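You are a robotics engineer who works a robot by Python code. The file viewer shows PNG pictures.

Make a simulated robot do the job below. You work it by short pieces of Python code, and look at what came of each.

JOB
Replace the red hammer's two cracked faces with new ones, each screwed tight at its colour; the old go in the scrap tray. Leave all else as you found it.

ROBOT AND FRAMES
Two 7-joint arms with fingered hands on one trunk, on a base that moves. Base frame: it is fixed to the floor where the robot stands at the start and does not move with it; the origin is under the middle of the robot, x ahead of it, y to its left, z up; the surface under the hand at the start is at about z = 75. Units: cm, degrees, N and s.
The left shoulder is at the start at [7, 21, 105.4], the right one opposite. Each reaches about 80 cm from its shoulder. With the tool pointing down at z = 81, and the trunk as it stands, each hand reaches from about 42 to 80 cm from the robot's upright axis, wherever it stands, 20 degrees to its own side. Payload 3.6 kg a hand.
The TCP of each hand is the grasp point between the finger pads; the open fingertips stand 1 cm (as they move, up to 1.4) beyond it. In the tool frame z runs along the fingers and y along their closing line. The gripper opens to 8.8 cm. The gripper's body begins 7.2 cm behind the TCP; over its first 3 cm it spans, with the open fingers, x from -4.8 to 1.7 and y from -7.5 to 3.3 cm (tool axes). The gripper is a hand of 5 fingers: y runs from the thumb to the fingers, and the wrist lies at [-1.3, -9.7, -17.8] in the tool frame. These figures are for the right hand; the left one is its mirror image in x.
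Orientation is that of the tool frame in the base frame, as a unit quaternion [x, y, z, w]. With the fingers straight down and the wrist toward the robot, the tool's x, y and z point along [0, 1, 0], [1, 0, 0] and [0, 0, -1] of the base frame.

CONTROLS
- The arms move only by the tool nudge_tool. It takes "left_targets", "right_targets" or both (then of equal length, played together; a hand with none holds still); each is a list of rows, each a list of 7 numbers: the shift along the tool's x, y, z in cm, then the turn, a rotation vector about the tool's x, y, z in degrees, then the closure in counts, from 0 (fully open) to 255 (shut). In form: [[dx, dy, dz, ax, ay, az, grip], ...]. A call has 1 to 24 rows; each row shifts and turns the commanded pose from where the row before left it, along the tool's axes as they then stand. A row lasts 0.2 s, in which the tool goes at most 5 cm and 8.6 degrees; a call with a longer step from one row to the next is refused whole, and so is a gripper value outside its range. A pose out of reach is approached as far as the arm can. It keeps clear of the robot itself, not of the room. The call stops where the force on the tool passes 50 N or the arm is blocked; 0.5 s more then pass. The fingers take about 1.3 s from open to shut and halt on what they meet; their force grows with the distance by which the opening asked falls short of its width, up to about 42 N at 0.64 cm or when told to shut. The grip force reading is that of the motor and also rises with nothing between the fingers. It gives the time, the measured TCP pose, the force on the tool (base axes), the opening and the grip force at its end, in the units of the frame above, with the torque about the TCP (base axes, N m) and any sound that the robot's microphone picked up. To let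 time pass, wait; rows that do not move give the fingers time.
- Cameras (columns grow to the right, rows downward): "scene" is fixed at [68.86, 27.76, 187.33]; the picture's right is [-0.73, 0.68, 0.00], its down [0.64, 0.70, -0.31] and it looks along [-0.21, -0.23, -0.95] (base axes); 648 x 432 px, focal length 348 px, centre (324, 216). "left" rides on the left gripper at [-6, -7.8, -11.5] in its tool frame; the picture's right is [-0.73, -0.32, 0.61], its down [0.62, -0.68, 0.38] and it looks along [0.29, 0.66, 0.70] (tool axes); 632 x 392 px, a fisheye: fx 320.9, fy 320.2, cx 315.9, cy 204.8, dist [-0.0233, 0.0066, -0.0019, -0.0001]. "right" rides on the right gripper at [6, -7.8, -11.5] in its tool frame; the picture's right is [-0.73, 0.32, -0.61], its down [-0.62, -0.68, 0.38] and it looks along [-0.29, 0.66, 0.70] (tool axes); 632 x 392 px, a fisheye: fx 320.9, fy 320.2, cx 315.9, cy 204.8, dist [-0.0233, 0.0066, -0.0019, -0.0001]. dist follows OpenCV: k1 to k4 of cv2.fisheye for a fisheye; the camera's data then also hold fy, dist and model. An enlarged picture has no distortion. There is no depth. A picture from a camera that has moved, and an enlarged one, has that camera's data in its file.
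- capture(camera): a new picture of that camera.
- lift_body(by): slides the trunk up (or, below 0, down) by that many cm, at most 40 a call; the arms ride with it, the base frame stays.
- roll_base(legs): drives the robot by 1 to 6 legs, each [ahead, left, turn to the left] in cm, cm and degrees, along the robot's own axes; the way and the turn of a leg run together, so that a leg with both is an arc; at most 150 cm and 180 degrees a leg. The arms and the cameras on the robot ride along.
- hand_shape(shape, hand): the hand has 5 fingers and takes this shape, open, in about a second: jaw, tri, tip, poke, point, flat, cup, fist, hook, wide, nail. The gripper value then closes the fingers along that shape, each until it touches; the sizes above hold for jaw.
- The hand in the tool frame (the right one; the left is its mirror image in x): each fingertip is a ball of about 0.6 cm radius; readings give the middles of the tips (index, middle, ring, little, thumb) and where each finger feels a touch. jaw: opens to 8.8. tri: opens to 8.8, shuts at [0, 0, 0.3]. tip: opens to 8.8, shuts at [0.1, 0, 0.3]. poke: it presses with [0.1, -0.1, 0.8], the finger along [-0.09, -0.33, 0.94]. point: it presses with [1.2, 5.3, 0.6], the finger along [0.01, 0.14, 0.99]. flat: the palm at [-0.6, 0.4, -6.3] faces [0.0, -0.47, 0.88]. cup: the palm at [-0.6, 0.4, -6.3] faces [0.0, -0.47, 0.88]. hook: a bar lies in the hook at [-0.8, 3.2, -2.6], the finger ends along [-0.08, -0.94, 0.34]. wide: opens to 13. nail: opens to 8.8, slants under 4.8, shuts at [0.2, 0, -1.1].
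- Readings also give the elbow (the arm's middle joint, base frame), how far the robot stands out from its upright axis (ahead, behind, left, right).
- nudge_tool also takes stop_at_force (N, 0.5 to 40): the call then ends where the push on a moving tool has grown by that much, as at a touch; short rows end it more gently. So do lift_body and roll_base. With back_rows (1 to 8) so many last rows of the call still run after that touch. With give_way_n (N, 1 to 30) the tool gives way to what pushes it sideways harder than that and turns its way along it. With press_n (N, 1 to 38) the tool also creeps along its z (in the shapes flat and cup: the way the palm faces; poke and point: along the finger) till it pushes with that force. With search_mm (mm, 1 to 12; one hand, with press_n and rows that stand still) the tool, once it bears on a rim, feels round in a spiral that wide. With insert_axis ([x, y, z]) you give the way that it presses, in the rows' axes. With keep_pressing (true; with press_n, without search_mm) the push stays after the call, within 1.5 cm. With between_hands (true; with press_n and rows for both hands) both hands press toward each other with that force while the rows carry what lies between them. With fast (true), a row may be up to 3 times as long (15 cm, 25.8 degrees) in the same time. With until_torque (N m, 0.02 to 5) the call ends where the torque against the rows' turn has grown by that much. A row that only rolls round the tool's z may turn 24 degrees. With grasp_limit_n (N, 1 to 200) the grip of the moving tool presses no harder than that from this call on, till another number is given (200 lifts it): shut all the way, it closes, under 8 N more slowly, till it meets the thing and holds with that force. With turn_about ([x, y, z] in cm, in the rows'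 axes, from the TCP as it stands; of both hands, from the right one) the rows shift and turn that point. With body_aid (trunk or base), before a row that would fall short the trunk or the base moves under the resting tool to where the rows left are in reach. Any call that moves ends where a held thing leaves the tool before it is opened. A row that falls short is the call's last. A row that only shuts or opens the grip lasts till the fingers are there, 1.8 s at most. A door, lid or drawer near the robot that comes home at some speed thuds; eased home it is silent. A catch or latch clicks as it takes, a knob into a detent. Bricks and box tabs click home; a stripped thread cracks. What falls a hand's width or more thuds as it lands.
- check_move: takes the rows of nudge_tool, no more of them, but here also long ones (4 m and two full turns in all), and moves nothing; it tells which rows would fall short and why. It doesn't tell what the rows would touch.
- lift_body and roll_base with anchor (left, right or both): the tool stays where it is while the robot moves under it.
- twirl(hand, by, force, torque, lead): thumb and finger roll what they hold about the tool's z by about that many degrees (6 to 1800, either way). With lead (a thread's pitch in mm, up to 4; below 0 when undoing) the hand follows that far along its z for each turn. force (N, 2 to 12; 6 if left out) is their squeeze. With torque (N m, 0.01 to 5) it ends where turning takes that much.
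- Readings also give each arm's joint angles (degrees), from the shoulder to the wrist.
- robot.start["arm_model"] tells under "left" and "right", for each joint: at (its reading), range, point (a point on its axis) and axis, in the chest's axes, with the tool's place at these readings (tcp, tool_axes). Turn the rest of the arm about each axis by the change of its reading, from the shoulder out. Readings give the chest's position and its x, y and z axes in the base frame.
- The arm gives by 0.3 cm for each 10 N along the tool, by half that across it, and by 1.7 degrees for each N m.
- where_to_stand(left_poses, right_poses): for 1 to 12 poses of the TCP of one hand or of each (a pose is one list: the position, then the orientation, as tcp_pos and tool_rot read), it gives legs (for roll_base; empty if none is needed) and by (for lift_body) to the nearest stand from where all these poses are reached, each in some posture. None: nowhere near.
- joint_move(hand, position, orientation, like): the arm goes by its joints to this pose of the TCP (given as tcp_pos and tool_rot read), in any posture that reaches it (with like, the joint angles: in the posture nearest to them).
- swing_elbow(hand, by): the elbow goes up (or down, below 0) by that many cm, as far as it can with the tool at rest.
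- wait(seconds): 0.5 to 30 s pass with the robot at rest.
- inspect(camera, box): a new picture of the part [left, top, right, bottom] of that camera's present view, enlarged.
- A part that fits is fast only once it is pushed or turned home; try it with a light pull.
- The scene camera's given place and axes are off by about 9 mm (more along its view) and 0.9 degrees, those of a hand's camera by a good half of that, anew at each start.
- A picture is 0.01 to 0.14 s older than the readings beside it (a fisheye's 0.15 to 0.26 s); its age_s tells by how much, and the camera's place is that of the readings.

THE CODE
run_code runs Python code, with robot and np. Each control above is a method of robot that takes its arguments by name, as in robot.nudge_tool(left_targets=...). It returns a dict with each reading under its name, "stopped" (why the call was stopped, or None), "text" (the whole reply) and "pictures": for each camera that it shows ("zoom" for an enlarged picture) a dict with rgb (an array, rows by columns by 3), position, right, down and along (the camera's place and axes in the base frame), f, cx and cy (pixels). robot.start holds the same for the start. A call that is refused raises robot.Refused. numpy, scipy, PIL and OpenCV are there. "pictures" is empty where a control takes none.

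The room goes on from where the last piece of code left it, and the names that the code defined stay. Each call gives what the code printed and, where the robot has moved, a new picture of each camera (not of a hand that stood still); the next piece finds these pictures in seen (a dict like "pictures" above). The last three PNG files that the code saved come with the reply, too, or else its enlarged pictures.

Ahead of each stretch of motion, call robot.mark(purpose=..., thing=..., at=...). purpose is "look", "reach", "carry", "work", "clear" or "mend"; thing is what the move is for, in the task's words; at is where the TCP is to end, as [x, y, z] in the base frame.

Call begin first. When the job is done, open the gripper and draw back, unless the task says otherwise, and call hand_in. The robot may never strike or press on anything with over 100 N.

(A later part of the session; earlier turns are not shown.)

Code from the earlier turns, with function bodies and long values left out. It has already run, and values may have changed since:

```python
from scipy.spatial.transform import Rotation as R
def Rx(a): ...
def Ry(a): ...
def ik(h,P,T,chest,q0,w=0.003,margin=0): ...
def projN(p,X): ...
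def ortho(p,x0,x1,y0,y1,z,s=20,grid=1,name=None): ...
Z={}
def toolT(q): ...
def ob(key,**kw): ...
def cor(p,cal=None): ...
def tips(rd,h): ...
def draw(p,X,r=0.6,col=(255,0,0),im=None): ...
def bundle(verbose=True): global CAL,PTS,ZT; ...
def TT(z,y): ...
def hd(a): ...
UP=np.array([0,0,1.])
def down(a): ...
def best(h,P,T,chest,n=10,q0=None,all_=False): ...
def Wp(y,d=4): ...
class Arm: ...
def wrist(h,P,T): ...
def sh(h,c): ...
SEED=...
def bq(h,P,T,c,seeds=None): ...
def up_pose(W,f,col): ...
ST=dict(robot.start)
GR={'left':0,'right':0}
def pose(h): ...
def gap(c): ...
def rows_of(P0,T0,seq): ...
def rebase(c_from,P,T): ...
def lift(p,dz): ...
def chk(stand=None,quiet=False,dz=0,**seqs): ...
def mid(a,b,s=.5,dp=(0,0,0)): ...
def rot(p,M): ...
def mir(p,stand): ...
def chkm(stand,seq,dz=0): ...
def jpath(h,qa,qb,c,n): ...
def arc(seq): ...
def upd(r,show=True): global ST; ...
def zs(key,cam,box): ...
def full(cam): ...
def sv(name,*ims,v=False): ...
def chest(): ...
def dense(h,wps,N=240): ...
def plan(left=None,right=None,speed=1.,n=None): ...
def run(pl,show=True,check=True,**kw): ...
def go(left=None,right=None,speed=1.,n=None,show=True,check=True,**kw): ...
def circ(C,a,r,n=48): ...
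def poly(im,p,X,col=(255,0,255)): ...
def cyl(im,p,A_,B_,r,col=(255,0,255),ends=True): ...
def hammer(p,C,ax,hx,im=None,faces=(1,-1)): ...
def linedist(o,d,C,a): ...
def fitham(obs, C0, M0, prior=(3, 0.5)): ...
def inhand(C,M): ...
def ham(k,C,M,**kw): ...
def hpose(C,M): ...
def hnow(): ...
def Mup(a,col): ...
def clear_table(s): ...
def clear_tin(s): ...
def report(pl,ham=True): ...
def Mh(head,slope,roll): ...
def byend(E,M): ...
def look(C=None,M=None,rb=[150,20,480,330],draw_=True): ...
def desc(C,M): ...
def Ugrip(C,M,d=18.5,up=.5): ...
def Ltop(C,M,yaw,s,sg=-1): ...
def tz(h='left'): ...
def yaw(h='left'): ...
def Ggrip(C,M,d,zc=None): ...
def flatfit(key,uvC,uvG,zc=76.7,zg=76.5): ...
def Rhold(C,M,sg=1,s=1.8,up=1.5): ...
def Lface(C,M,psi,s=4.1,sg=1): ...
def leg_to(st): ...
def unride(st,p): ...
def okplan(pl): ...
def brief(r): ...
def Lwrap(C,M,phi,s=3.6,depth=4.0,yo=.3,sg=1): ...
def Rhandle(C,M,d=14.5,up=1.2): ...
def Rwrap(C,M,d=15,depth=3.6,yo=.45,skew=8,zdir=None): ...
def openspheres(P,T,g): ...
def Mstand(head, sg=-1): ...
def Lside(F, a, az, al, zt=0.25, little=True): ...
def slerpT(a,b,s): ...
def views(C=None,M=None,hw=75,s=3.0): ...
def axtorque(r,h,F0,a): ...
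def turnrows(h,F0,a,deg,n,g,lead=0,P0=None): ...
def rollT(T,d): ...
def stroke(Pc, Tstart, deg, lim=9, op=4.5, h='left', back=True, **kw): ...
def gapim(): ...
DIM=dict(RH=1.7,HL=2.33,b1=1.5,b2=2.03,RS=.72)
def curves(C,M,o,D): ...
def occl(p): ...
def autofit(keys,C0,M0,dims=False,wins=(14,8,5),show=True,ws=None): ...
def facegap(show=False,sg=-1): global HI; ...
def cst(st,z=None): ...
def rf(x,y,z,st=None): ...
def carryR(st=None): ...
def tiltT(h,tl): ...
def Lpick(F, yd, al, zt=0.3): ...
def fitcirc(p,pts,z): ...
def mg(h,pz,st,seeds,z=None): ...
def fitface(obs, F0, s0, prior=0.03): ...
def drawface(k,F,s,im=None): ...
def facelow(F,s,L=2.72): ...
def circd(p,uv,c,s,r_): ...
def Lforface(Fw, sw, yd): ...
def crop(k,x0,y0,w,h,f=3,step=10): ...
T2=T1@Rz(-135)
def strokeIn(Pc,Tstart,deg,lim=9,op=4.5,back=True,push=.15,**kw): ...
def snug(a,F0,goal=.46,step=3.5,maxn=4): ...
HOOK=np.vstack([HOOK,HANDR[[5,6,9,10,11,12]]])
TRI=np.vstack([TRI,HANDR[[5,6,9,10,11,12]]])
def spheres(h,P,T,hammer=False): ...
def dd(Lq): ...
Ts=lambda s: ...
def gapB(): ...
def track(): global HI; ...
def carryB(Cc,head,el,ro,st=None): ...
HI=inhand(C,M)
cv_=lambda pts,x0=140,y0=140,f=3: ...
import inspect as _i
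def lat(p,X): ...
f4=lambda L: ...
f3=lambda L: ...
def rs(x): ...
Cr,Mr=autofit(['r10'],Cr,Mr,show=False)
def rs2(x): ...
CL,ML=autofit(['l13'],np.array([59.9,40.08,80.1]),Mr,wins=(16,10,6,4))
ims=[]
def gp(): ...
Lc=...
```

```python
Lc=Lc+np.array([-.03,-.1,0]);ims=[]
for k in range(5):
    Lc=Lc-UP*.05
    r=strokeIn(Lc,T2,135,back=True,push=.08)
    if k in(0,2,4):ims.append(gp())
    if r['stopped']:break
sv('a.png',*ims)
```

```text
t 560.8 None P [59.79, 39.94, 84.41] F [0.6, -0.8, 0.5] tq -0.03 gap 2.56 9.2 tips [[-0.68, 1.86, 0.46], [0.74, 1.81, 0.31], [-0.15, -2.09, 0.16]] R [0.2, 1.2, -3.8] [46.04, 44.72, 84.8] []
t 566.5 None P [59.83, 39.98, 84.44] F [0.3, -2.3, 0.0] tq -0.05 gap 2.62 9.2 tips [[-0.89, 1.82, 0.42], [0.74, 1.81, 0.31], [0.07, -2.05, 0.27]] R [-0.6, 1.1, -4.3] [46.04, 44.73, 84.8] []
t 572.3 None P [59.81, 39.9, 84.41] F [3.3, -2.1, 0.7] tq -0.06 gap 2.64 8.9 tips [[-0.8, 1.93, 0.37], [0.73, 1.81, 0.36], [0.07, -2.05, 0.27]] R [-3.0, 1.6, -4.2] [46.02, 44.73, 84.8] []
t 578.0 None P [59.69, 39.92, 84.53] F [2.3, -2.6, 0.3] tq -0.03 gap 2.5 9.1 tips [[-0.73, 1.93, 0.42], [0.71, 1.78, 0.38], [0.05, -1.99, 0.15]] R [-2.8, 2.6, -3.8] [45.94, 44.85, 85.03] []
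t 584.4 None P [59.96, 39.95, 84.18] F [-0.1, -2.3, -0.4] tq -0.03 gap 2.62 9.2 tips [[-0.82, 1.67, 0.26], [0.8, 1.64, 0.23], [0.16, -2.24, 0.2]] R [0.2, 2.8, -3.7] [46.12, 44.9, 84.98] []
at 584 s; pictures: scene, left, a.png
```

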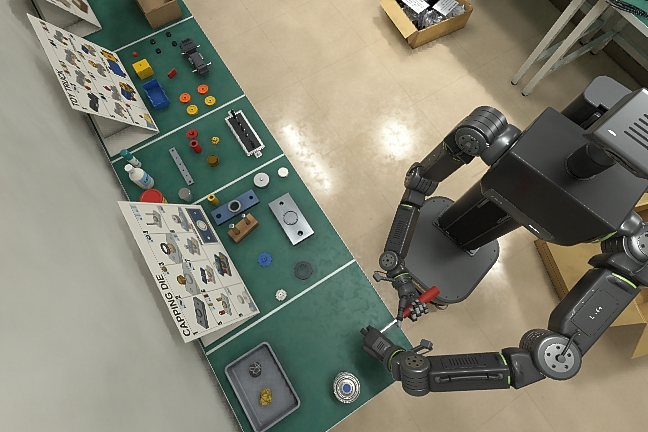

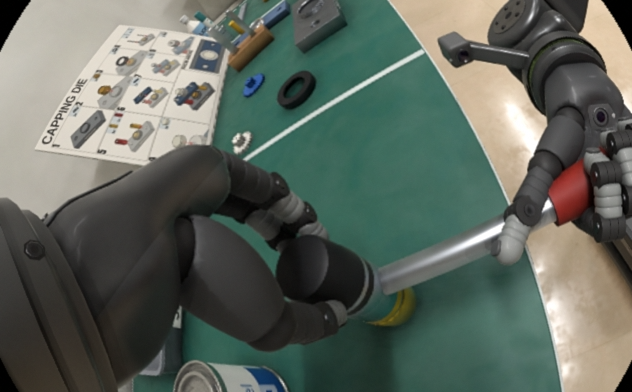

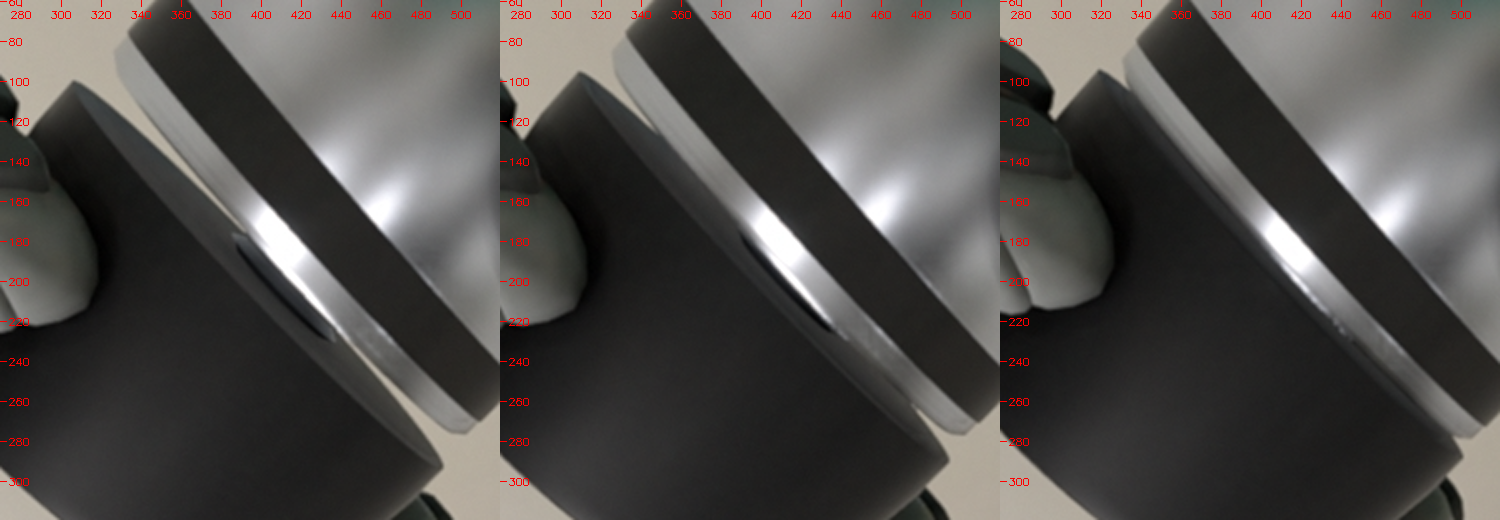

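```python
track();ims=[]
Lc=Lc+np.array([0,-.05,0])
for k in range(4):
    Lc=Lc-UP*.045
    r=strokeIn(Lc,T2,135,lim=16,back=True,push=.06,until_torque=.13)
    ims.append(gp())
    if r['stopped']:break
sv('a.png',*ims[-3:])
```

```text
C [59.7  40.3  80.18] ax [-0.01 -0.01  1.  ]
t 590.2 None P [59.75, 40.13, 84.26] F [3.0, -2.8, 0.2] tq 0.01 gap 2.4 15.8 tips [[-0.88, 1.79, 0.35], [0.79, 1.76, 0.42], [0.2, -2.06, 0.25]] R [-3.9, 2.5, -4.3] [45.8, 44.93, 84.84] []
t 596.2 stopped in row 16 (left hand): the torque grew by the amount asked; the commanded pose is now the measured one P [59.7, 39.78, 84.28] F [-1.2, -1.0, 0.6] tq -0.19 gap 2.36 15.5 tips [[-0.65, 1.98, 0.43], [0.81, 1.74, 0.3], [-0.51, -1.86, 0.16]] R [0.6, 0.9, -3.2] [46.0, 44.86, 84.88] []
at 596 s; pictures: scene, a.png
```

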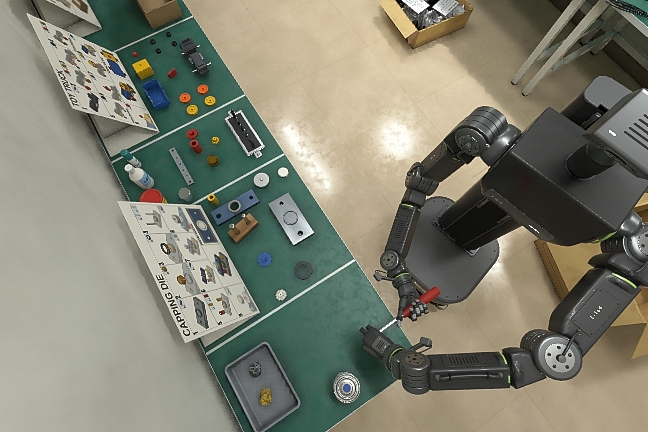

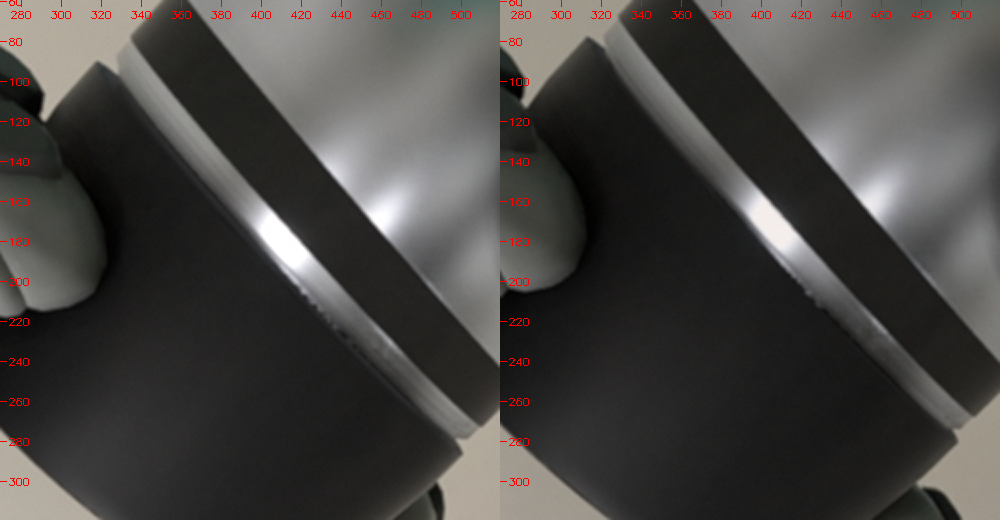

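```python
track();C,M=hnow();print(C)
PL,TL=pose('left');print(PL,TL[:,1])
Fp=np.array([59.8,39.95,C[2]+3.85])
wp=[(*Lpick(Fp+UP*.4,-25,22),gap(5)),(*Lpick(Fp+UP*.2,12,52),gap(5)),(*Lside(Fp,UP,hd(-62),72,zt=.3),gap(5))]
pl=plan(left=wp);print(len(pl['left']),okplan(pl));report(pl)
for P,T,g in wp:print(P,T[:,1],T[:,2])
Ps,Ts=wp[-1][:2]
tr=turnrows('left',Fp,UP,-45,9,255,P0=(Ps,Ts))
report({'left':tr})
print(chk(left=[*wp,*tr]))
```

```text
C [59.66 40.07 80.08] ax [-0.01 -0.02  1.  ]
[59.66 40.07 80.08]
[59.7  39.78 84.28] [ 0.16 -0.99 -0.  ]
18 every row is in reach
rows 18
table [8.3 8.4 8.5 8.5 8.5 8.6 8.6 8.6 8.6 8.6 8.6 8.5 8.5 8.4 7.9 7.2 6.6 6.3]
tin   [9.5 9.2 8.8 8.6 8.4 8.3 8.3 7.9 7.6 7.3 7.2 7.1 7.2 7.3 7.5 7.7 8.  8. ]
hands [0.4 0.4 0.4 0.4 0.4 0.4 0.4 0.4 0.4 0.4 0.4 0.4 0.4 0.4 0.4 0.4 0.4 0.4]
[59.85 40.05 84.61] [ 0.91 -0.42  0.  ] [-0.16 -0.34 -0.93]
[59.75 40.18 84.31] [0.98 0.21 0.  ] [ 0.16 -0.77 -0.62]
[59.67 40.2  84.02] [ 0.88  0.47 -0.  ] [ 0.45 -0.84 -0.31]
rows 9
table [6.3 6.3 6.3 6.3 6.3 6.3 6.3 6.3 6.3]
tin   [7.7 7.3 7.  6.7 6.4 6.1 5.9 5.8 5.7]
hands [0.4 0.4 0.4 0.4 0.4 0.4 0.4 0.4 0.4]
every row is in reach
every row is in reach
at 596 s; pictures: scene, 908_zoom.png
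```

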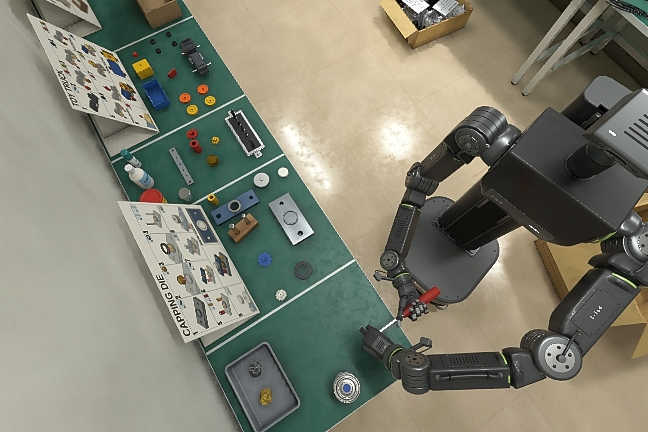

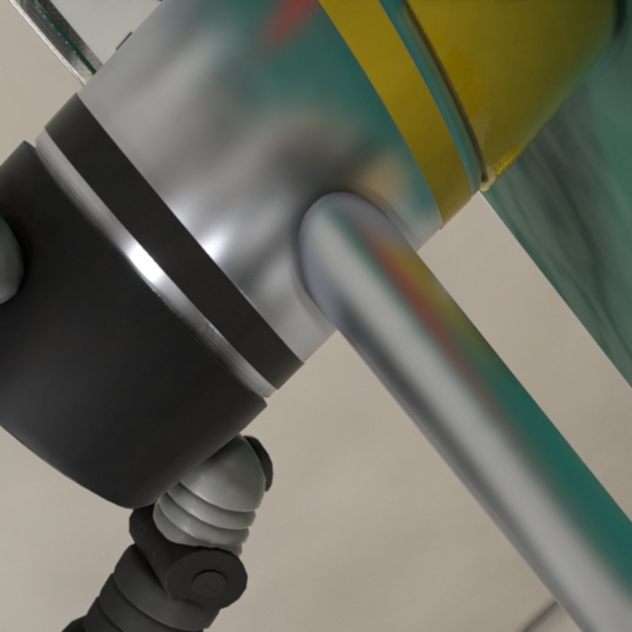

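```python
robot.mark(purpose='reach',thing='new black face',at=[float(x) for x in Ps])
r=upd(robot.nudge_tool(left_targets=[[0,0,0,0,0,0,gap(5)]]),show=False);GR['left']=gap(5)
print(pose('left')[0]);track();C,M=hnow()
Fp=np.array([C[0]+.1,C[1]-.08,C[2]+3.85]);print(Fp)
wp=[(*Lpick(Fp+UP*.4,-25,22),gap(5)),(*Lpick(Fp+UP*.2,12,52),gap(5)),(*Lside(Fp,UP,hd(-62),72,zt=.3),gap(5))]
r=run(plan(left=wp))
b=zs('l13','left',[230,180,430,380]);track()
sv('a.png',Z['l13']['rgb'],Z['r9']['rgb'])
```

```text
[59.74 39.8  84.28]
   C [59.55 39.98 80.16] ax [-0.01 -0.03  1.  ]
[59.65 39.9  84.01]
t 602.9 stopped: None
   right_touch [[0.89, 2.01, -5.7], [-0.92, -1.03, -5.36], [-2.18, -1.54, -5.74], [-3.63, -0.83, -4.6], [3.85, 0.85, -5.05]]
   left joints allow a turn about the tool's z of [120.0, -150.0]
   stops so far 1, the hardest at 52 N
  left [59.53 40.09 84.13] F [-0.6, -1.2, 0.3] M [0.0, 0.0, 0.02] gap 5.16 gf 0.1 q [35, 21, -60, 91, -17, -30, 138]
  right [45.98 44.87 84.86] F [0.0, -0.3, -4.6] M [0.09, 0.06, -0.01] gap 0.23 gf 42.2 q [2, 11, -25, 85, 134, -46, 52]
   C [59.54 40.02 80.16] ax [-0.01 -0.03  1.  ]
at 603 s; pictures: scene, left, a.png
```

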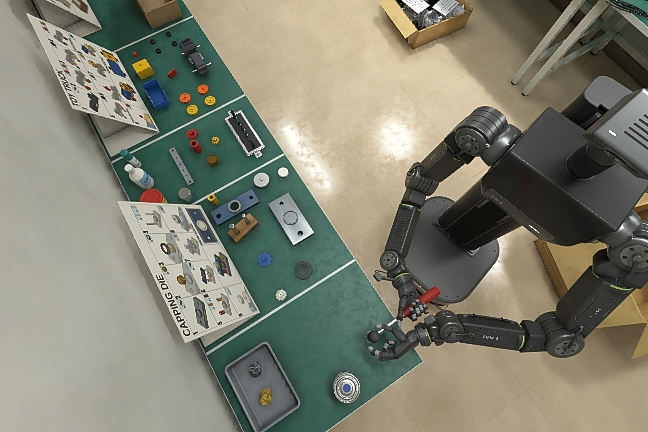

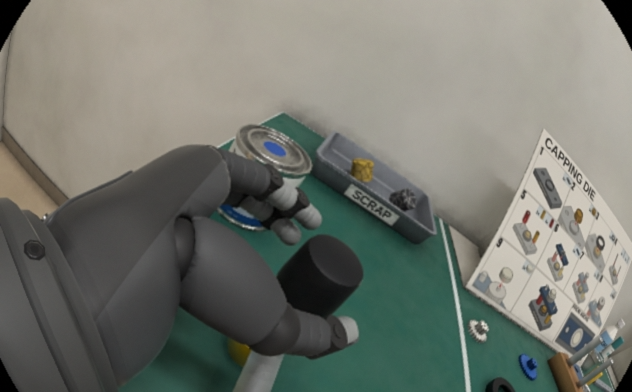

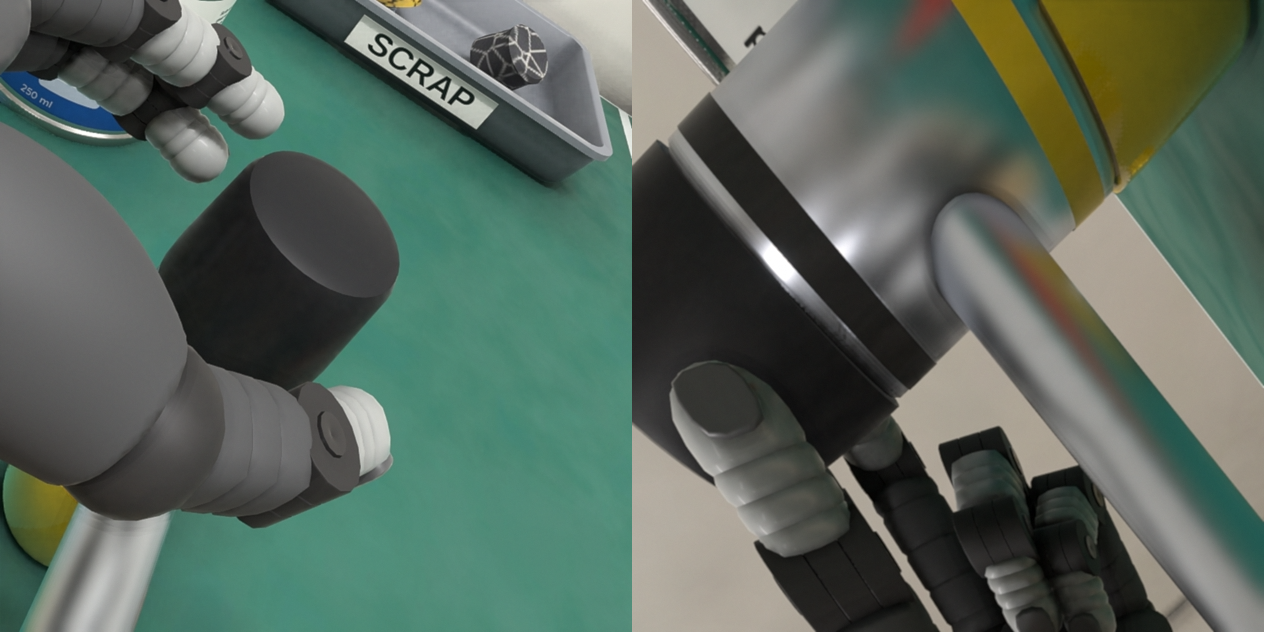

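```python
oL=[('l13',('circ',-2.8,1.47),[(283,151),(251,185),(275,245),(330,288),(365,296),(399,262),(375,200),(330,162)]),('l13',('side',),[(215,208),(175,256),(370,327),(325,372)])]
FL,sL=fitface(oL,np.array([59.6,39.95,82.6]),np.array([0,0,-1.]),prior=.3)
PL,TL=pose('left');print(FL,sL,'mid',FL-sL*1.4,'in tool',TL.T@(FL-sL*1.4-PL));print(tips(ST,'left'))
```

```text
face rms 0.034 0.09
[59.69 39.92 82.79] [ 0.03 -0.01 -1.  ] mid [59.65 39.93 84.19] in tool [-0.12  0.03  0.17]
[[62.57 40.98 84.83]
 [62.25 41.45 83.34]
 [56.59 44.33 83.58]
 [56.19 45.05 82.89]
 [56.78 38.32 83.98]]
at 603 s; pictures: none, as the robot has not moved
```

```python
robot.mark(purpose='work',thing='new black face',at=[float(x) for x in PL])
r=upd(robot.nudge_tool(left_targets=[[0,0,0,0,0,0,255]],grasp_limit_n=200));GR['left']=255
tp=tips(ST,'left');F0=(tp[4]+(tp[0]+tp[1])/2)/2;print(F0,tp)
Tstart=pose('left')[1]
r=run({'left':turnrows('left',F0,UP,-36,14,255)},until_torque=.42)
print('tq',axtorque(r,'left',F0,UP),'turned',np.degrees(R.from_matrix(pose('left')[1]@Tstart.T).as_rotvec()))
track()
sv('a.png',gp())
```

```text
t 604.6 stopped: None
   left_mean force [0.46, 0.27, 0.09]
   left_touch [[-0.7, 1.39, 0.31], [0.67, 1.44, 0.28], None, None, [0.01, -1.85, 0.2]]
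   right_mean force [-0.16, 0.04, -4.16]
   right_touch [[0.85, 2.02, -5.72], [-0.97, -0.99, -5.4], [-2.23, -1.58, -5.72], [-3.64, -0.76, -4.65], [3.85, 0.81, -5.09]]
   left joints allow a turn about the tool's z of [120.0, -150.0]
   stops so far 1, the hardest at 52 N
  left [59.54 40.07 84.17] F [1.0, -0.8, 1.4] M [0.0, 0.05, -0.04] gap 2.13 gf 42.0 q [35, 21, -60, 91, -17, -30, 138]
  right [45.97 44.87 84.86] F [0.7, -0.6, -3.7] M [0.11, 0.08, 0.03] gap 0.23 gf 41.7 q [2, 11, -25, 85, 134, -46, 52]
[59.46 39.76 84.1 ] [[61.18 40.28 84.68]
 [61.15 40.86 83.46]
 [56.49 44.55 83.7 ]
 [56.08 45.08 83.03]
 [57.76 38.94 84.12]]
t 608.6 stopped: stopped in row 10 (left hand): the torque grew by the amount asked; the commanded pose is now the measured one
   left_touch [[-0.64, 1.29, 0.27], [1.02, 1.35, 0.33], None, None, [0.02, -1.87, 0.2]]
   right_touch [[0.89, 2.01, -5.63], [-0.88, -0.99, -5.45], [-2.21, -1.49, -5.72], [-3.58, -0.79, -4.63], [3.68, 0.83, -5.07]]
   left joints allow a turn about the tool's z of [70.0, -50.0]
   stops so far 1, the hardest at 52 N
   stopped in row 10 (left hand) the torque grew by the amount asked; the commanded pose is now the measured one
  left [59.82 40.06 84.09] F [0.4, -1.8, 1.3] M [0.0, -0.08, 0.26] gap 1.75 gf 42.0 q [50, 27, -75, 81, 2, -6, 134]
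  right [45.96 44.89 84.89] F [-1.6, 1.3, -3.3] M [0.1, 0.11, -0.13] gap 0.23 gf 41.9 q [2, 11, -25, 85, 134, -46, 52]
STOPPED stopped in row 10 (left hand): the torque grew by the amount asked; the commanded pose is now the measured one
tq 0.25234548299490434 turned [ -0.19  -0.34 -19.05]
   C [59.58 39.92 80.17] ax [-0.   -0.02  1.  ]
at 609 s; pictures: scene, left, a.png
```

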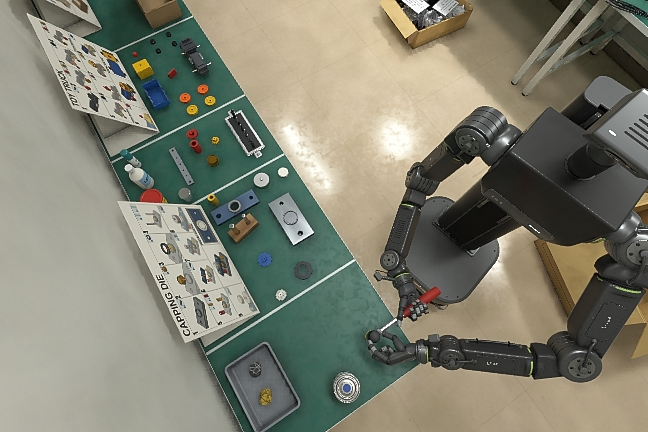

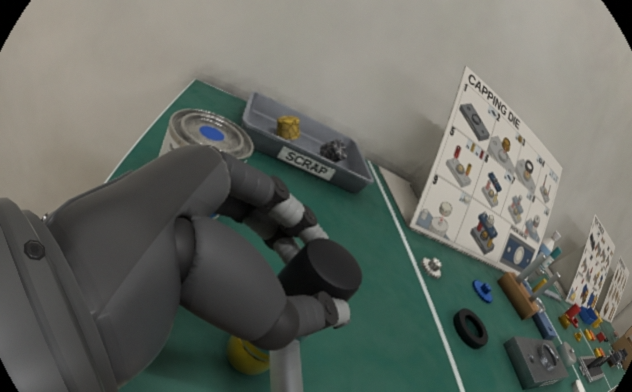

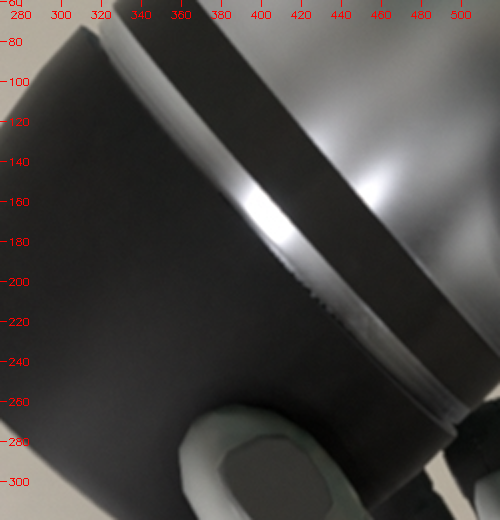

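```python
tp=tips(ST,'left');F0=(tp[4]+(tp[0]+tp[1])/2)/2;print(F0)
snug(UP,F0)
track();sv('a.png',gp())
print(ST['left_fingertips'],ST['left_touch'])
```

```text
[59.56 39.79 83.99]
cmd 5.2 turned -4.6 tq 0.66 -0.56 [-1.0, -1.3, -0.3] [[-0.85, 1.5, 0.31], [0.48, 1.59, 0.13], [-0.07, -2.29, 0.26]] None []
   C [59.63 39.89 79.99] ax [0.05 0.01 1.  ]
[[-0.85, 1.5, 0.31], [0.48, 1.59, 0.13], [2.12, -0.29, -5.41], [3.08, -0.4, -5.99], [-0.07, -2.29, 0.26]] [[-0.73, 1.18, 0.3], [0.55, 1.3, 0.24], None, None, [-0.06, -2.02, 0.19]]
at 610 s; pictures: scene, left, a.png
```

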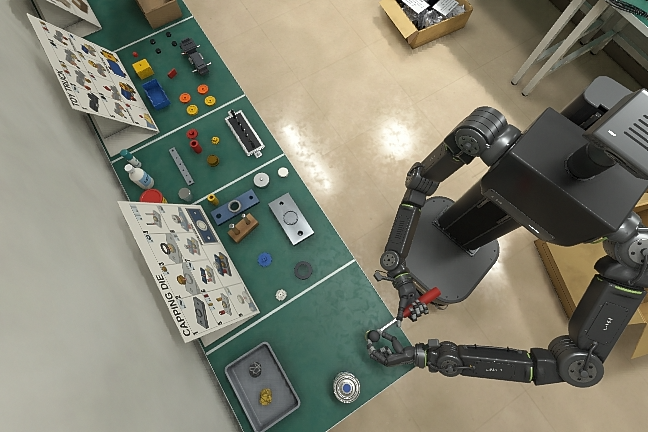

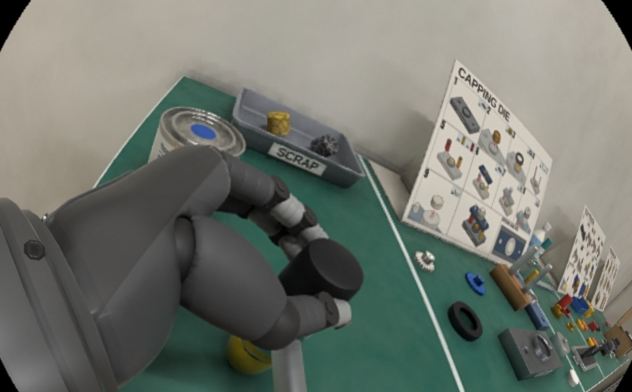

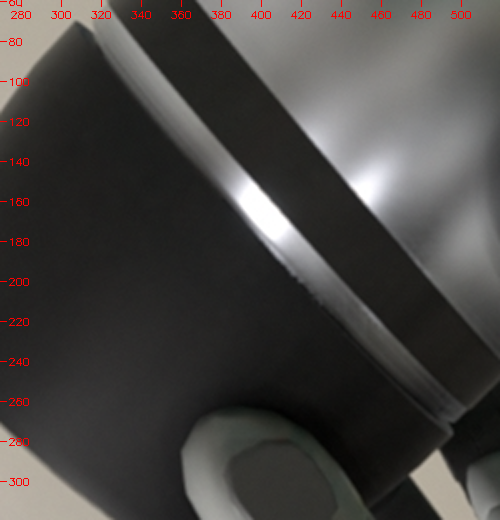

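```python
print(HOOK.round(1));print(TRI.round(1));print(HI,DIM)
print(ST['right_fingertips'],ST['right_touch'])
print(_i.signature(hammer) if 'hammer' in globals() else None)
print(SEED if 'SEED' in globals() else None)
print(ST['right_joint angles'],ST['left_joint angles'],chest())
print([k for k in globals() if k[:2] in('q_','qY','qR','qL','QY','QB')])
```

```text
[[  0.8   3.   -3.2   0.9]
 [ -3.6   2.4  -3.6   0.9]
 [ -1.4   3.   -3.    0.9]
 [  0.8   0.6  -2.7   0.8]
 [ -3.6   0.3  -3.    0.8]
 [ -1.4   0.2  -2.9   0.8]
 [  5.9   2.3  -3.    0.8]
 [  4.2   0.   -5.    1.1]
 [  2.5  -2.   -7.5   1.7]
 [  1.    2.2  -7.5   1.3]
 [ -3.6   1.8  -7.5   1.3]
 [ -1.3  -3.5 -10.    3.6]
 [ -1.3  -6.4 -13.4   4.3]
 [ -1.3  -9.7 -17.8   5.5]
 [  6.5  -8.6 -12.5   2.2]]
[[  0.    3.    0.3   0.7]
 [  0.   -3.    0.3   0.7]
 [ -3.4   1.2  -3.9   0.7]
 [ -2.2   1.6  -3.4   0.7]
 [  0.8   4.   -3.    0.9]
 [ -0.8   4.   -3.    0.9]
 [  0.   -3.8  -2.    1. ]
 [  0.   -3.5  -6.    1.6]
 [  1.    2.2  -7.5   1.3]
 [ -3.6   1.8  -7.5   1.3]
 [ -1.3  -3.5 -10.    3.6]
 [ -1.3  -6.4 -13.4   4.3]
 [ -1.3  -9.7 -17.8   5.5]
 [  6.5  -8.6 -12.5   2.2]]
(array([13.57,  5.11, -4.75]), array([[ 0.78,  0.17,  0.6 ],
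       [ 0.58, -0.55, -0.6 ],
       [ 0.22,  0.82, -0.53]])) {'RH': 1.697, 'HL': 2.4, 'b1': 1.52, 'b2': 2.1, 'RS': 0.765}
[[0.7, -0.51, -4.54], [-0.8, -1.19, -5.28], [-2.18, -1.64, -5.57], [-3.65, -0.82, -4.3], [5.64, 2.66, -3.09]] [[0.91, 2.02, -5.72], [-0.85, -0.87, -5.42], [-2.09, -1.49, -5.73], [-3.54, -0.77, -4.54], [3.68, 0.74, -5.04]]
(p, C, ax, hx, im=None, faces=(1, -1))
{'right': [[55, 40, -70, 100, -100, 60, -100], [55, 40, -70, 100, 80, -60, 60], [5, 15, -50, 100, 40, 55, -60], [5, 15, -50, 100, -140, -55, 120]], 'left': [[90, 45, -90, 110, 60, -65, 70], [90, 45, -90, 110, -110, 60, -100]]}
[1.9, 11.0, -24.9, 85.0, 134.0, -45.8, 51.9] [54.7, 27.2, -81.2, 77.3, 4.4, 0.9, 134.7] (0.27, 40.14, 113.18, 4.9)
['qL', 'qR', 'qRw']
at 610 s; pictures: none, as the robot has not moved
```

```python
def orth(M):
    u,_,v=np.linalg.svd(M);return u@v
HI=(np.array([13.52,5.01,-4.39]),orth(np.array([[.94,.13,.31],[.33,-.58,-.74],[.09,.8,-.59]])))
zs('r9','right',[110,0,290,180]);zs('r8','right',[200,0,420,220])
C,M=hnow();C,M=autofit(['r9','r8'],C,M,wins=(20,14,8,5));HI=inhand(C,M);print(HI)
def Mroll(h,p,phi):
    # heading h, handle lowered by p, rolled by phi from black-down toward 'yellow to the robot'
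    hx=hd(h)*np.cos(np.radians(p))+UP*np.sin(np.radians(p));u=np.cross(hx,np.cross(UP,hx));u/=np.linalg.norm(u)
    near=hd(h+90);top=u*np.cos(np.radians(phi))+near*np.sin(np.radians(phi));ax=-top
    return np.stack([hx,ax,np.cross(hx,ax)],1)
for h in(65,72,80,90):
  for p in (0,4,6,8):
    Ms=Mroll(h,p,0);Cs=np.array([65.5,45,75+5.17*np.cos(np.radians(p))+1.45*np.sin(np.radians(p))])
    P,T=hpose(Cs,Ms);S=spheres('right',P,T)
    print(h,p,P.round(1),'clear',np.round(S[:,2]-S[:,3]-75,1),'end',round((Cs-Ms[:,0]*24.5)[2]-75-1.3,1), bq('right',P,T,chest())[:1] if p==6 else '')
```

```text
n {'r9': 26, 'r8': 22} med 0.012 C [58.35 38.78 80.22] ax [-0.04 -0.02  1.  ] hx [ 0.94 -0.34  0.03] 
(array([12.92,  3.67, -5.4 ]), array([[ 0.99,  0.11,  0.09],
       [ 0.14, -0.61, -0.78],
       [-0.03,  0.78, -0.62]]))
65 0 [61.3 32.1 75.1] clear [3.4 3.8 3.5 1.7 2.2 1.8 2.4 2.4 2.7 5.9 6.1 2.3 2.5 2.7 1.7] end 3.9 
65 4 [61.5 32.5 74.2] clear [2.7 2.8 2.6 0.9 1.1 0.9 2.  1.9 2.1 5.1 5.1 1.3 1.5 1.7 1.2] end 2.2 
65 6 [61.6 32.7 73.8] clear [2.3 2.2 2.1 0.5 0.6 0.4 1.8 1.6 1.7 4.7 4.5 0.8 1.  1.2 1. ] end 1.4 [(24, [15, 1, -30, 77, -64, -55, 79], [19.0, 22.0, 84.0])]
65 8 [61.7 32.9 73.4] clear [ 1.9  1.7  1.7  0.1  0.  -0.1  1.6  1.3  1.4  4.4  4.   0.4  0.5  0.6  0.8] end 0.6 
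72 0 [63.  31.7 75.1] clear [3.4 3.8 3.5 1.7 2.2 1.8 2.4 2.4 2.7 5.9 6.1 2.3 2.5 2.7 1.7] end 3.9 
72 4 [63.1 32.1 74.2] clear [2.7 2.8 2.6 0.9 1.1 0.9 2.  1.9 2.1 5.1 5.1 1.3 1.5 1.7 1.2] end 2.2 
72 6 [63.1 32.3 73.8] clear [2.3 2.2 2.1 0.5 0.6 0.4 1.8 1.6 1.7 4.7 4.5 0.8 1.  1.2 1. ] end 1.4 [(28, [17, 5, -31, 78, -58, -48, 77], [20.0, 19.0, 85.0])]
72 8 [63.2 32.5 73.4] clear [ 1.9  1.7  1.7  0.1  0.  -0.1  1.6  1.3  1.4  4.4  4.   0.4  0.5  0.6  0.8] end 0.6 
80 0 [64.8 31.5 75.1] clear [3.4 3.8 3.5 1.7 2.2 1.8 2.4 2.4 2.7 5.9 6.1 2.3 2.5 2.7 1.7] end 3.9 
80 4 [64.9 31.9 74.2] clear [2.7 2.8 2.6 0.9 1.1 0.9 2.  1.9 2.1 5.1 5.1 1.3 1.5 1.7 1.2] end 2.2 
80 6 [64.9 32.1 73.8] clear [2.3 2.2 2.1 0.5 0.6 0.4 1.8 1.6 1.7 4.7 4.5 0.8 1.  1.2 1. ] end 1.4 [(33, [19, 10, -32, 77, -51, -39, 74], [21.0, 17.0, 85.0])]
80 8 [65.  32.3 73.4] clear [ 1.9  1.7  1.7  0.1  0.  -0.1  1.6  1.3  1.4  4.4  4.   0.4  0.5  0.6  0.8] end 0.6 
90 0 [67.2 31.6 75.1] clear [3.4 3.8 3.5 1.7 2.2 1.8 2.4 2.4 2.7 5.9 6.1 2.3 2.5 2.7 1.7] end 3.9 
90 4 [67.2 31.9 74.2] clear [2.7 2.8 2.6 0.9 1.1 0.9 2.  1.9 2.1 5.1 5.1 1.3 1.5 1.7 1.2] end 2.2 
90 6 [67.2 32.2 73.8] clear [2.3 2.2 2.1 0.5 0.6 0.4 1.8 1.6 1.7 4.7 4.5 0.8 1.  1.2 1. ] end 1.4 [(42, [36, 25, -62, 72, -40, -39, 95], [28.0, 11.0, 91.0])]
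90 8 [67.2 32.4 73.4] clear [ 1.9  1.7  1.7  0.1  0.  -0.1  1.6  1.3  1.4  4.4  4.   0.4  0.5  0.6  0.8] end 0.6
at 610 s; pictures: fit.png
```

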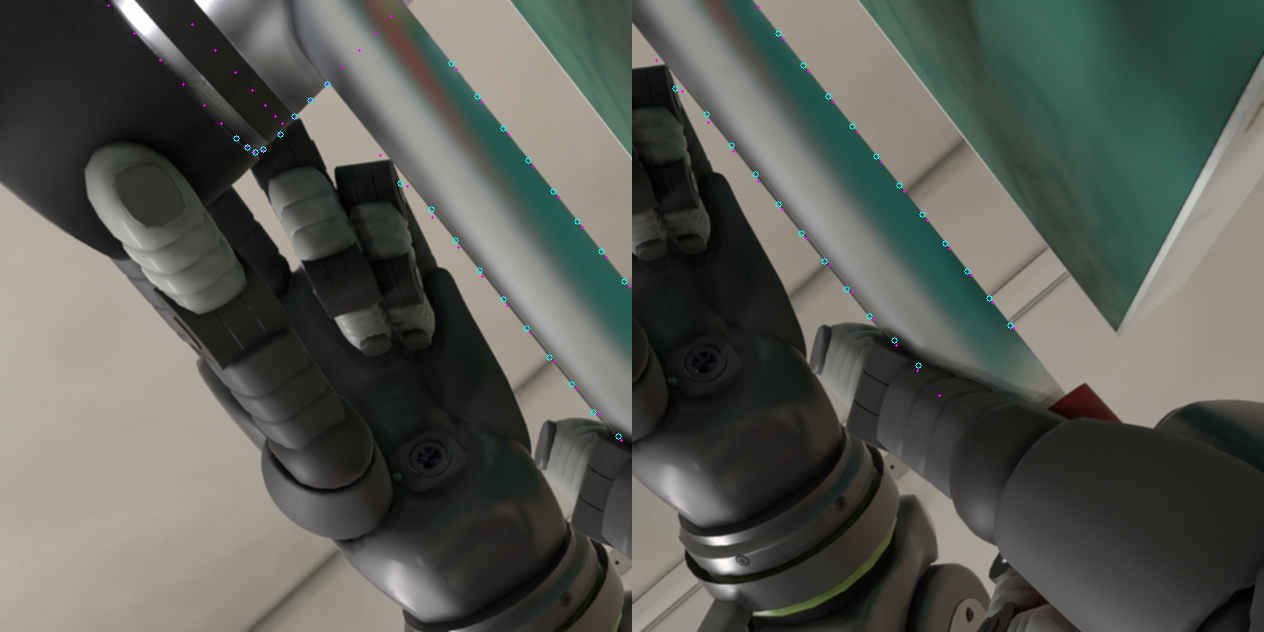

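```python
HI=(np.array([13.52,5.01,-4.39]),orth(np.array([[.94,.13,.31],[.33,-.58,-.74],[.09,.8,-.59]])))
zs('r9','right',[110,0,290,6]);zs('r8','right',[200,0,420,220])
C,M=hnow();C,M=autofit(['r9'],C,M,wins=(14,8,5));print(inhand(C,M))
C0,M0=hnow();print(C0,M0)
h0=np.degrees(np.arctan2(M0[1,0],M0[0,0]));print(h0)
Cs=np.array([66.3,46.8,80.22]);hs,ps=70,3
def flip(s):
    sm=lambda a,b:(lambda t:t*t*(3-2*t))(np.clip((s-a)/(b-a),0,1))
    phi=-180+180*sm(.05,.92);h=h0+(hs-h0)*sm(.15,.9);p=ps*sm(.7,1)+8*np.sin(np.pi*sm(.05,.92))
    Cc=C0+(Cs+UP*1.2-C0)*sm(.1,.9)+UP*8*np.sin(np.pi*np.clip(s,0,1))**.8
    return Cc,Mroll(h,p,phi)
q=[ST['right_joint angles']]
for s in np.linspace(0,1,15):
    Cc,Mm=flip(s);P,T=hpose(Cc,Mm);b=bq('right',P,T,chest(),seeds=q)
    if b:q=[b[0][1]]
    print(round(s,2),Cc.round(1),P.round(1),b[:1])
```

```text
n {'r9': 9} med 0.011 C [59.98 40.32 80.43] ax [-0.    0.05  1.  ] hx [ 0.99 -0.12  0.01] 
(array([13.75,  5.3 , -4.11]), array([[ 0.94,  0.11,  0.32],
       [ 0.33, -0.54, -0.77],
       [ 0.08,  0.83, -0.55]]))
[59.6  40.05 80.34] [[ 0.99 -0.01 -0.12]
 [-0.12 -0.   -0.99]
 [ 0.01  1.   -0.  ]]
-6.860641786318276
0.0 [59.6 40.  80.3] [46.1 44.8 85. ] [(33, [1, 10, -23, 85, 131, -47, 54], [12.0, 16.0, 83.0])]
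0.07 [59.6 40.  82.7] [46.1 44.8 87.4] [(34, [1, 11, -23, 91, 129, -43, 59], [12.0, 15.0, 83.0])]
0.14 [59.7 40.1 84.4] [46.1 45.3 88.6] [(39, [2, 16, -27, 97, 123, -36, 66], [13.0, 13.0, 84.0])]
0.21 [60.  40.4 85.9] [46.3 46.  88.9] [(41, [10, 27, -38, 103, 113, -25, 82], [17.0, 8.0, 86.0])]
0.29 [60.5 41.  87.1] [46.4 46.2 88.3] [(36, [30, 41, -60, 108, 93, -17, 111], [24.0, 3.0, 93.0])]
0.36 [61.2 41.7 88. ] [46.7 45.4 86.9] [(34, [46, 45, -71, 110, 75, -29, 130], [28.0, 2.0, 98.0])]
0.43 [62.1 42.5 88.6] [47.4 43.7 85.2] [(35, [63, 45, -85, 109, 70, -42, 132], [32.0, 2.0, 103.0])]
0.5 [63.  43.4 88.9] [49.1 41.1 83.5] [(31, [81, 40, -102, 108, 67, -50, 131], [35.0, 4.0, 109.0])]
0.57 [63.8 44.3 88.9] [51.7 38.2 82.3] [(23, [90, 34, -114, 106, 59, -58, 128], [37.0, 7.0, 112.0])]
0.64 [64.7 45.2 88.5] [55.2 35.7 81.7] [(16, [93, 29, -119, 104, 45, -65, 124], [38.0, 10.0, 113.0])]
0.71 [65.4 45.9 87.8] [58.9 33.9 81.4] [(10, [88, 28, -119, 101, 27, -71, 118], [38.0, 10.0, 111.0])]
0.79 [65.9 46.4 86.8] [62.1 33.  81.1] [(8, [72, 32, -104, 96, 4, -73, 103], [36.0, 8.0, 104.0])]
0.86 [66.2 46.7 85.5] [64.1 32.8 80.2] [(16, [48, 31, -75, 91, -18, -65, 85], [31.0, 8.0, 95.0])]
0.93 [66.3 46.8 83.8] [64.5 32.8 78.5] [(26, [31, 23, -53, 87, -32, -55, 73], [26.0, 11.0, 89.0])]
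1.0 [66.3 46.8 81.4] [64.5 32.8 76. ] [(33, [25, 17, -44, 82, -39, -48, 70], [24.0, 14.0, 87.0])]
at 610 s; pictures: fit.png
```

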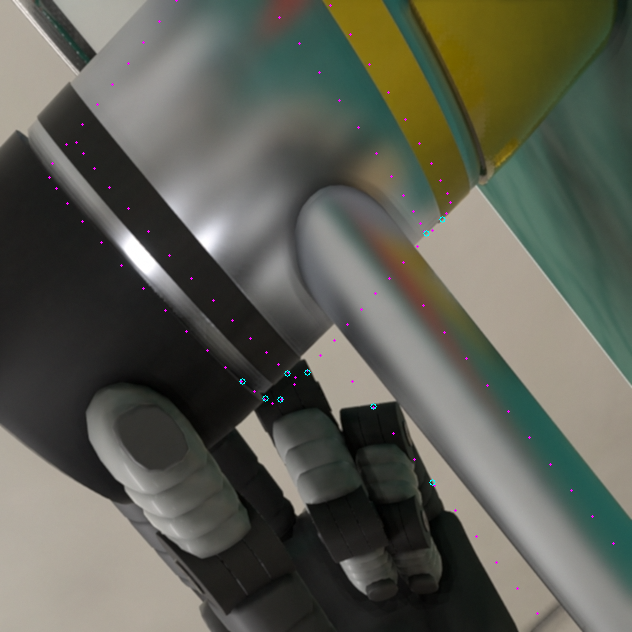

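```python
Ms=Mroll(hs,ps,0);Ft=Cs-Ms[:,1]*3.9;Fe=np.array([63.2,48,76.75])+hd(168)*3.9
print(Ft,Fe)
qL0=[ST['left_joint angles'],[75,25,-85,80,40,-30,0],[60,20,-70,70,20,-20,-30]]
for yd in(-80,-95,-110):
  for al in(0,-15,-30,-45):
    a=bq('left',*Lpick(Ft,yd,al),chest(),seeds=qL0);b=bq('left',*Lpick(Fe,yd,al),chest(),seeds=qL0)
    print(yd,al,a[:1],b[:1])
```

```text
[66.23 46.61 84.11] [59.39 48.81 76.75]
-80 0 [] [(32, [77, 15, -104, 49, -51, 49, 110], [34.0, 70.0, 106.0])]
-80 -15 [(34, [83, 11, -103, 45, -56, 44, 110], [35.0, 67.0, 109.0])] [(44, [71, 24, -93, 69, 98, -37, -56], [32.0, 74.0, 103.0])]
-80 -30 [(42, [78, 19, -94, 65, 89, -32, -52], [34.0, 72.0, 107.0])] [(52, [68, 29, -95, 81, 67, -26, -35], [30.0, 76.0, 103.0])]
-80 -45 [(47, [73, 24, -93, 76, 52, -25, -28], [32.0, 74.0, 105.0])] [(55, [60, 32, -90, 88, 27, -25, -13], [28.0, 77.0, 100.0])]
-95 0 [] [(16, [75, 6, -105, 30, -43, 65, 88], [35.0, 65.0, 105.0])]
-95 -15 [(20, [81, 1, -101, 23, -45, 61, 83], [36.0, 62.0, 108.0])] [(38, [76, 20, -103, 59, -55, 43, 93], [33.0, 72.0, 105.0])]
-95 -30 [(40, [81, 17, -101, 55, -56, 36, 89], [34.0, 70.0, 108.0])] [(50, [68, 28, -92, 74, 100, -31, -80], [30.0, 76.0, 102.0])]
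-95 -45 [(47, [72, 24, -89, 69, 98, -25, -84], [32.0, 74.0, 104.0])] [(33, [77, 30, -114, 82, 81, -3, -59], [31.0, 77.0, 106.0])]
-110 0 [] []
-110 -15 [] [(24, [76, 14, -103, 45, -45, 57, 72], [34.0, 69.0, 105.0])]
-110 -30 [(27, [80, 10, -98, 38, -43, 54, 63], [35.0, 67.0, 107.0])] [(40, [71, 25, -97, 63, -53, 41, 68], [32.0, 74.0, 104.0])]
-110 -45 [(43, [74, 21, -91, 57, -49, 38, 56], [33.0, 72.0, 105.0])] [(52, [63, 31, -89, 73, -56, 29, 56], [29.0, 77.0, 101.0])]
at 610 s; pictures: none, as the robot has not moved
```

```python
PL,TL=pose('left')
Pg,Tg=Lpick(Ft,-108,-42)
Pw=np.array([60.5,57,96.])
wp=[(PL-TL[:,2]*4.5+UP*1,TL,gap(6)),(PL-TL[:,2]*10+UP*6,slerpT(TL,Tg,.35),gap(6)),(Pw,Tg,gap(6))]
pl=plan(left=wp);print(len(pl['left']),okplan(pl));report(pl)
q=[ST['left_joint angles']]
for P,T,g in pl['left'][::2]:
    b=bq('left',P,T,chest(),seeds=q)
    if b:q=[b[0][1]]
    print(P.round(1),b[:1])
print(chk(left=[*wp,(Pg,Tg,120),(*Lpick(Fe,-102,-48),120)]))
```

```text
23 every row is in reach
rows 23
table [ 6.6  7.1  7.7  8.5 10.3 12.1 13.5 14.2 14.9 15.5 15.9 16.2 16.6 16.9 17.3 17.7 18.1 18.6 19.1 19.6 20.1 20.2 20.1]
tin   [ 6.3  6.6  7.   7.6  9.1 10.2 11.2 12.2 13.2 14.1 14.9 15.6 16.2 16.7 17.2 17.6 17.9 18.1 18.3 18.4 18.5 18.5 18.5]
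hands [ 0.2  0.6  1.4  2.4  4.4  5.8  6.9  7.9  9.  10.  11.  11.8 12.5 13.1 13.6 14.1 14.5 14.8 15.1 15.3 15.6 15.8 15.9]
[59.9 40.6 84.3] [(47, [56, 28, -83, 77, 16, 2, 125], [28.0, 75.0, 97.0])]
[59.8 42.8 85.5] [(52, [58, 32, -85, 80, 23, 3, 120], [28.0, 77.0, 99.0])]
[59.5 45.5 87.8] [(54, [65, 36, -91, 83, 27, 6, 118], [28.0, 80.0, 102.0])]
[59.4 47.  90.1] [(48, [74, 38, -99, 83, 19, 12, 117], [28.0, 81.0, 106.0])]
[59.3 48.2 91.9] [(46, [79, 40, -101, 82, 6, 18, 118], [29.0, 81.0, 108.0])]
[59.3 49.7 93.3] [(48, [81, 41, -99, 81, -8, 23, 117], [28.0, 82.0, 109.0])]
[59.3 51.3 94.2] [(52, [80, 42, -95, 81, -20, 29, 113], [28.0, 82.0, 109.0])]
[59.5 52.8 94.9] [(47, [80, 43, -91, 80, -29, 34, 107], [28.0, 83.0, 109.0])]
[59.7 54.  95.4] [(42, [82, 43, -89, 80, -37, 39, 98], [27.0, 83.0, 110.0])]
[59.9 55.2 95.7] [(39, [84, 44, -90, 80, -42, 42, 89], [27.0, 83.0, 111.0])]
[60.2 56.3 96. ] [(38, [86, 44, -92, 82, -47, 43, 80], [27.0, 83.0, 112.0])]
[60.5 57.  96. ] [(37, [88, 45, -93, 83, -52, 44, 73], [27.0, 83.0, 112.0])]
every row is in reach
every row is in reach
at 610 s; pictures: scene
```

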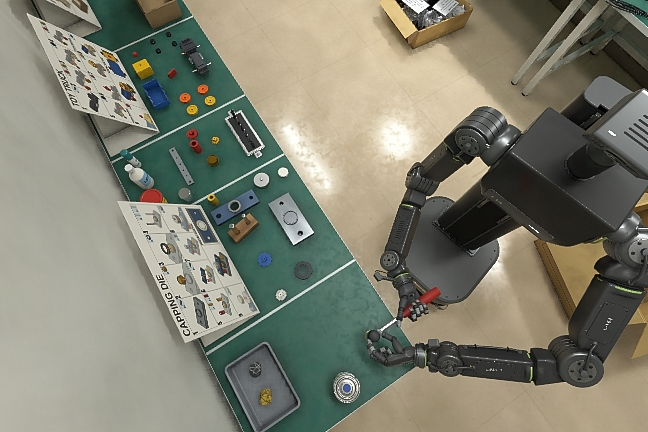

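```python
robot.mark(purpose='clear',thing='new black face',at=[float(x) for x in Pw])
r=upd(robot.nudge_tool(left_targets=[[0,0,0,0,0,0,gap(6)]]),show=False);GR['left']=gap(6)
PL,TL=pose('left');print(PL,ST['left_finger_gap'])
wp=[(PL-TL[:,2]*4.5+UP*1,TL,gap(6)),(PL-TL[:,2]*10+UP*6,slerpT(TL,Tg,.35),gap(6)),(Pw,Tg,gap(6))]
r=run(plan(left=wp))
zs('r9','right',[110,0,290,6]);zs('r10','right',[50,0,210,150])
C,M=autofit(['r9','r10'],np.array([59.5,39.9,80.17]),Mroll(-7,0,180),wins=(20,14,8,5));print(inhand(C,M))
```

```text
[59.74 40.03 84.26] 5.82
t 616.0 stopped: None
   right_touch [[0.91, 2.1, -5.71], [-0.86, -0.98, -5.41], [-2.22, -1.54, -5.68], [-3.59, -0.82, -4.62], [3.73, 0.77, -5.13]]
   left joints allow a turn about the tool's z of [220.0, -180.0]
   stops so far 1, the hardest at 52 N
  left [60.69 57.05 96.02] F [0.5, 0.1, -0.2] M [-0.01, 0.01, 0.02] gap 5.82 gf 0.0 q [90, 45, -95, 84, -50, 43, 72]
  right [46.01 44.83 84.94] F [0.4, -1.2, -3.4] M [0.12, 0.12, 0.0] gap 0.23 gf 41.4 q [2, 11, -25, 85, 134, -46, 52]
n {'r9': 74, 'r10': 52} med 0.006 C [59.67 40.08 80.06] ax [-0.01 -0.03  1.  ] hx [ 0.99 -0.12  0.  ] 
(array([13.59,  5.12, -4.7 ]), array([[ 0.94,  0.14,  0.3 ],
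       [ 0.32, -0.61, -0.73],
       [ 0.08,  0.78, -0.62]]))
at 616 s; pictures: scene, left, fit.png
```

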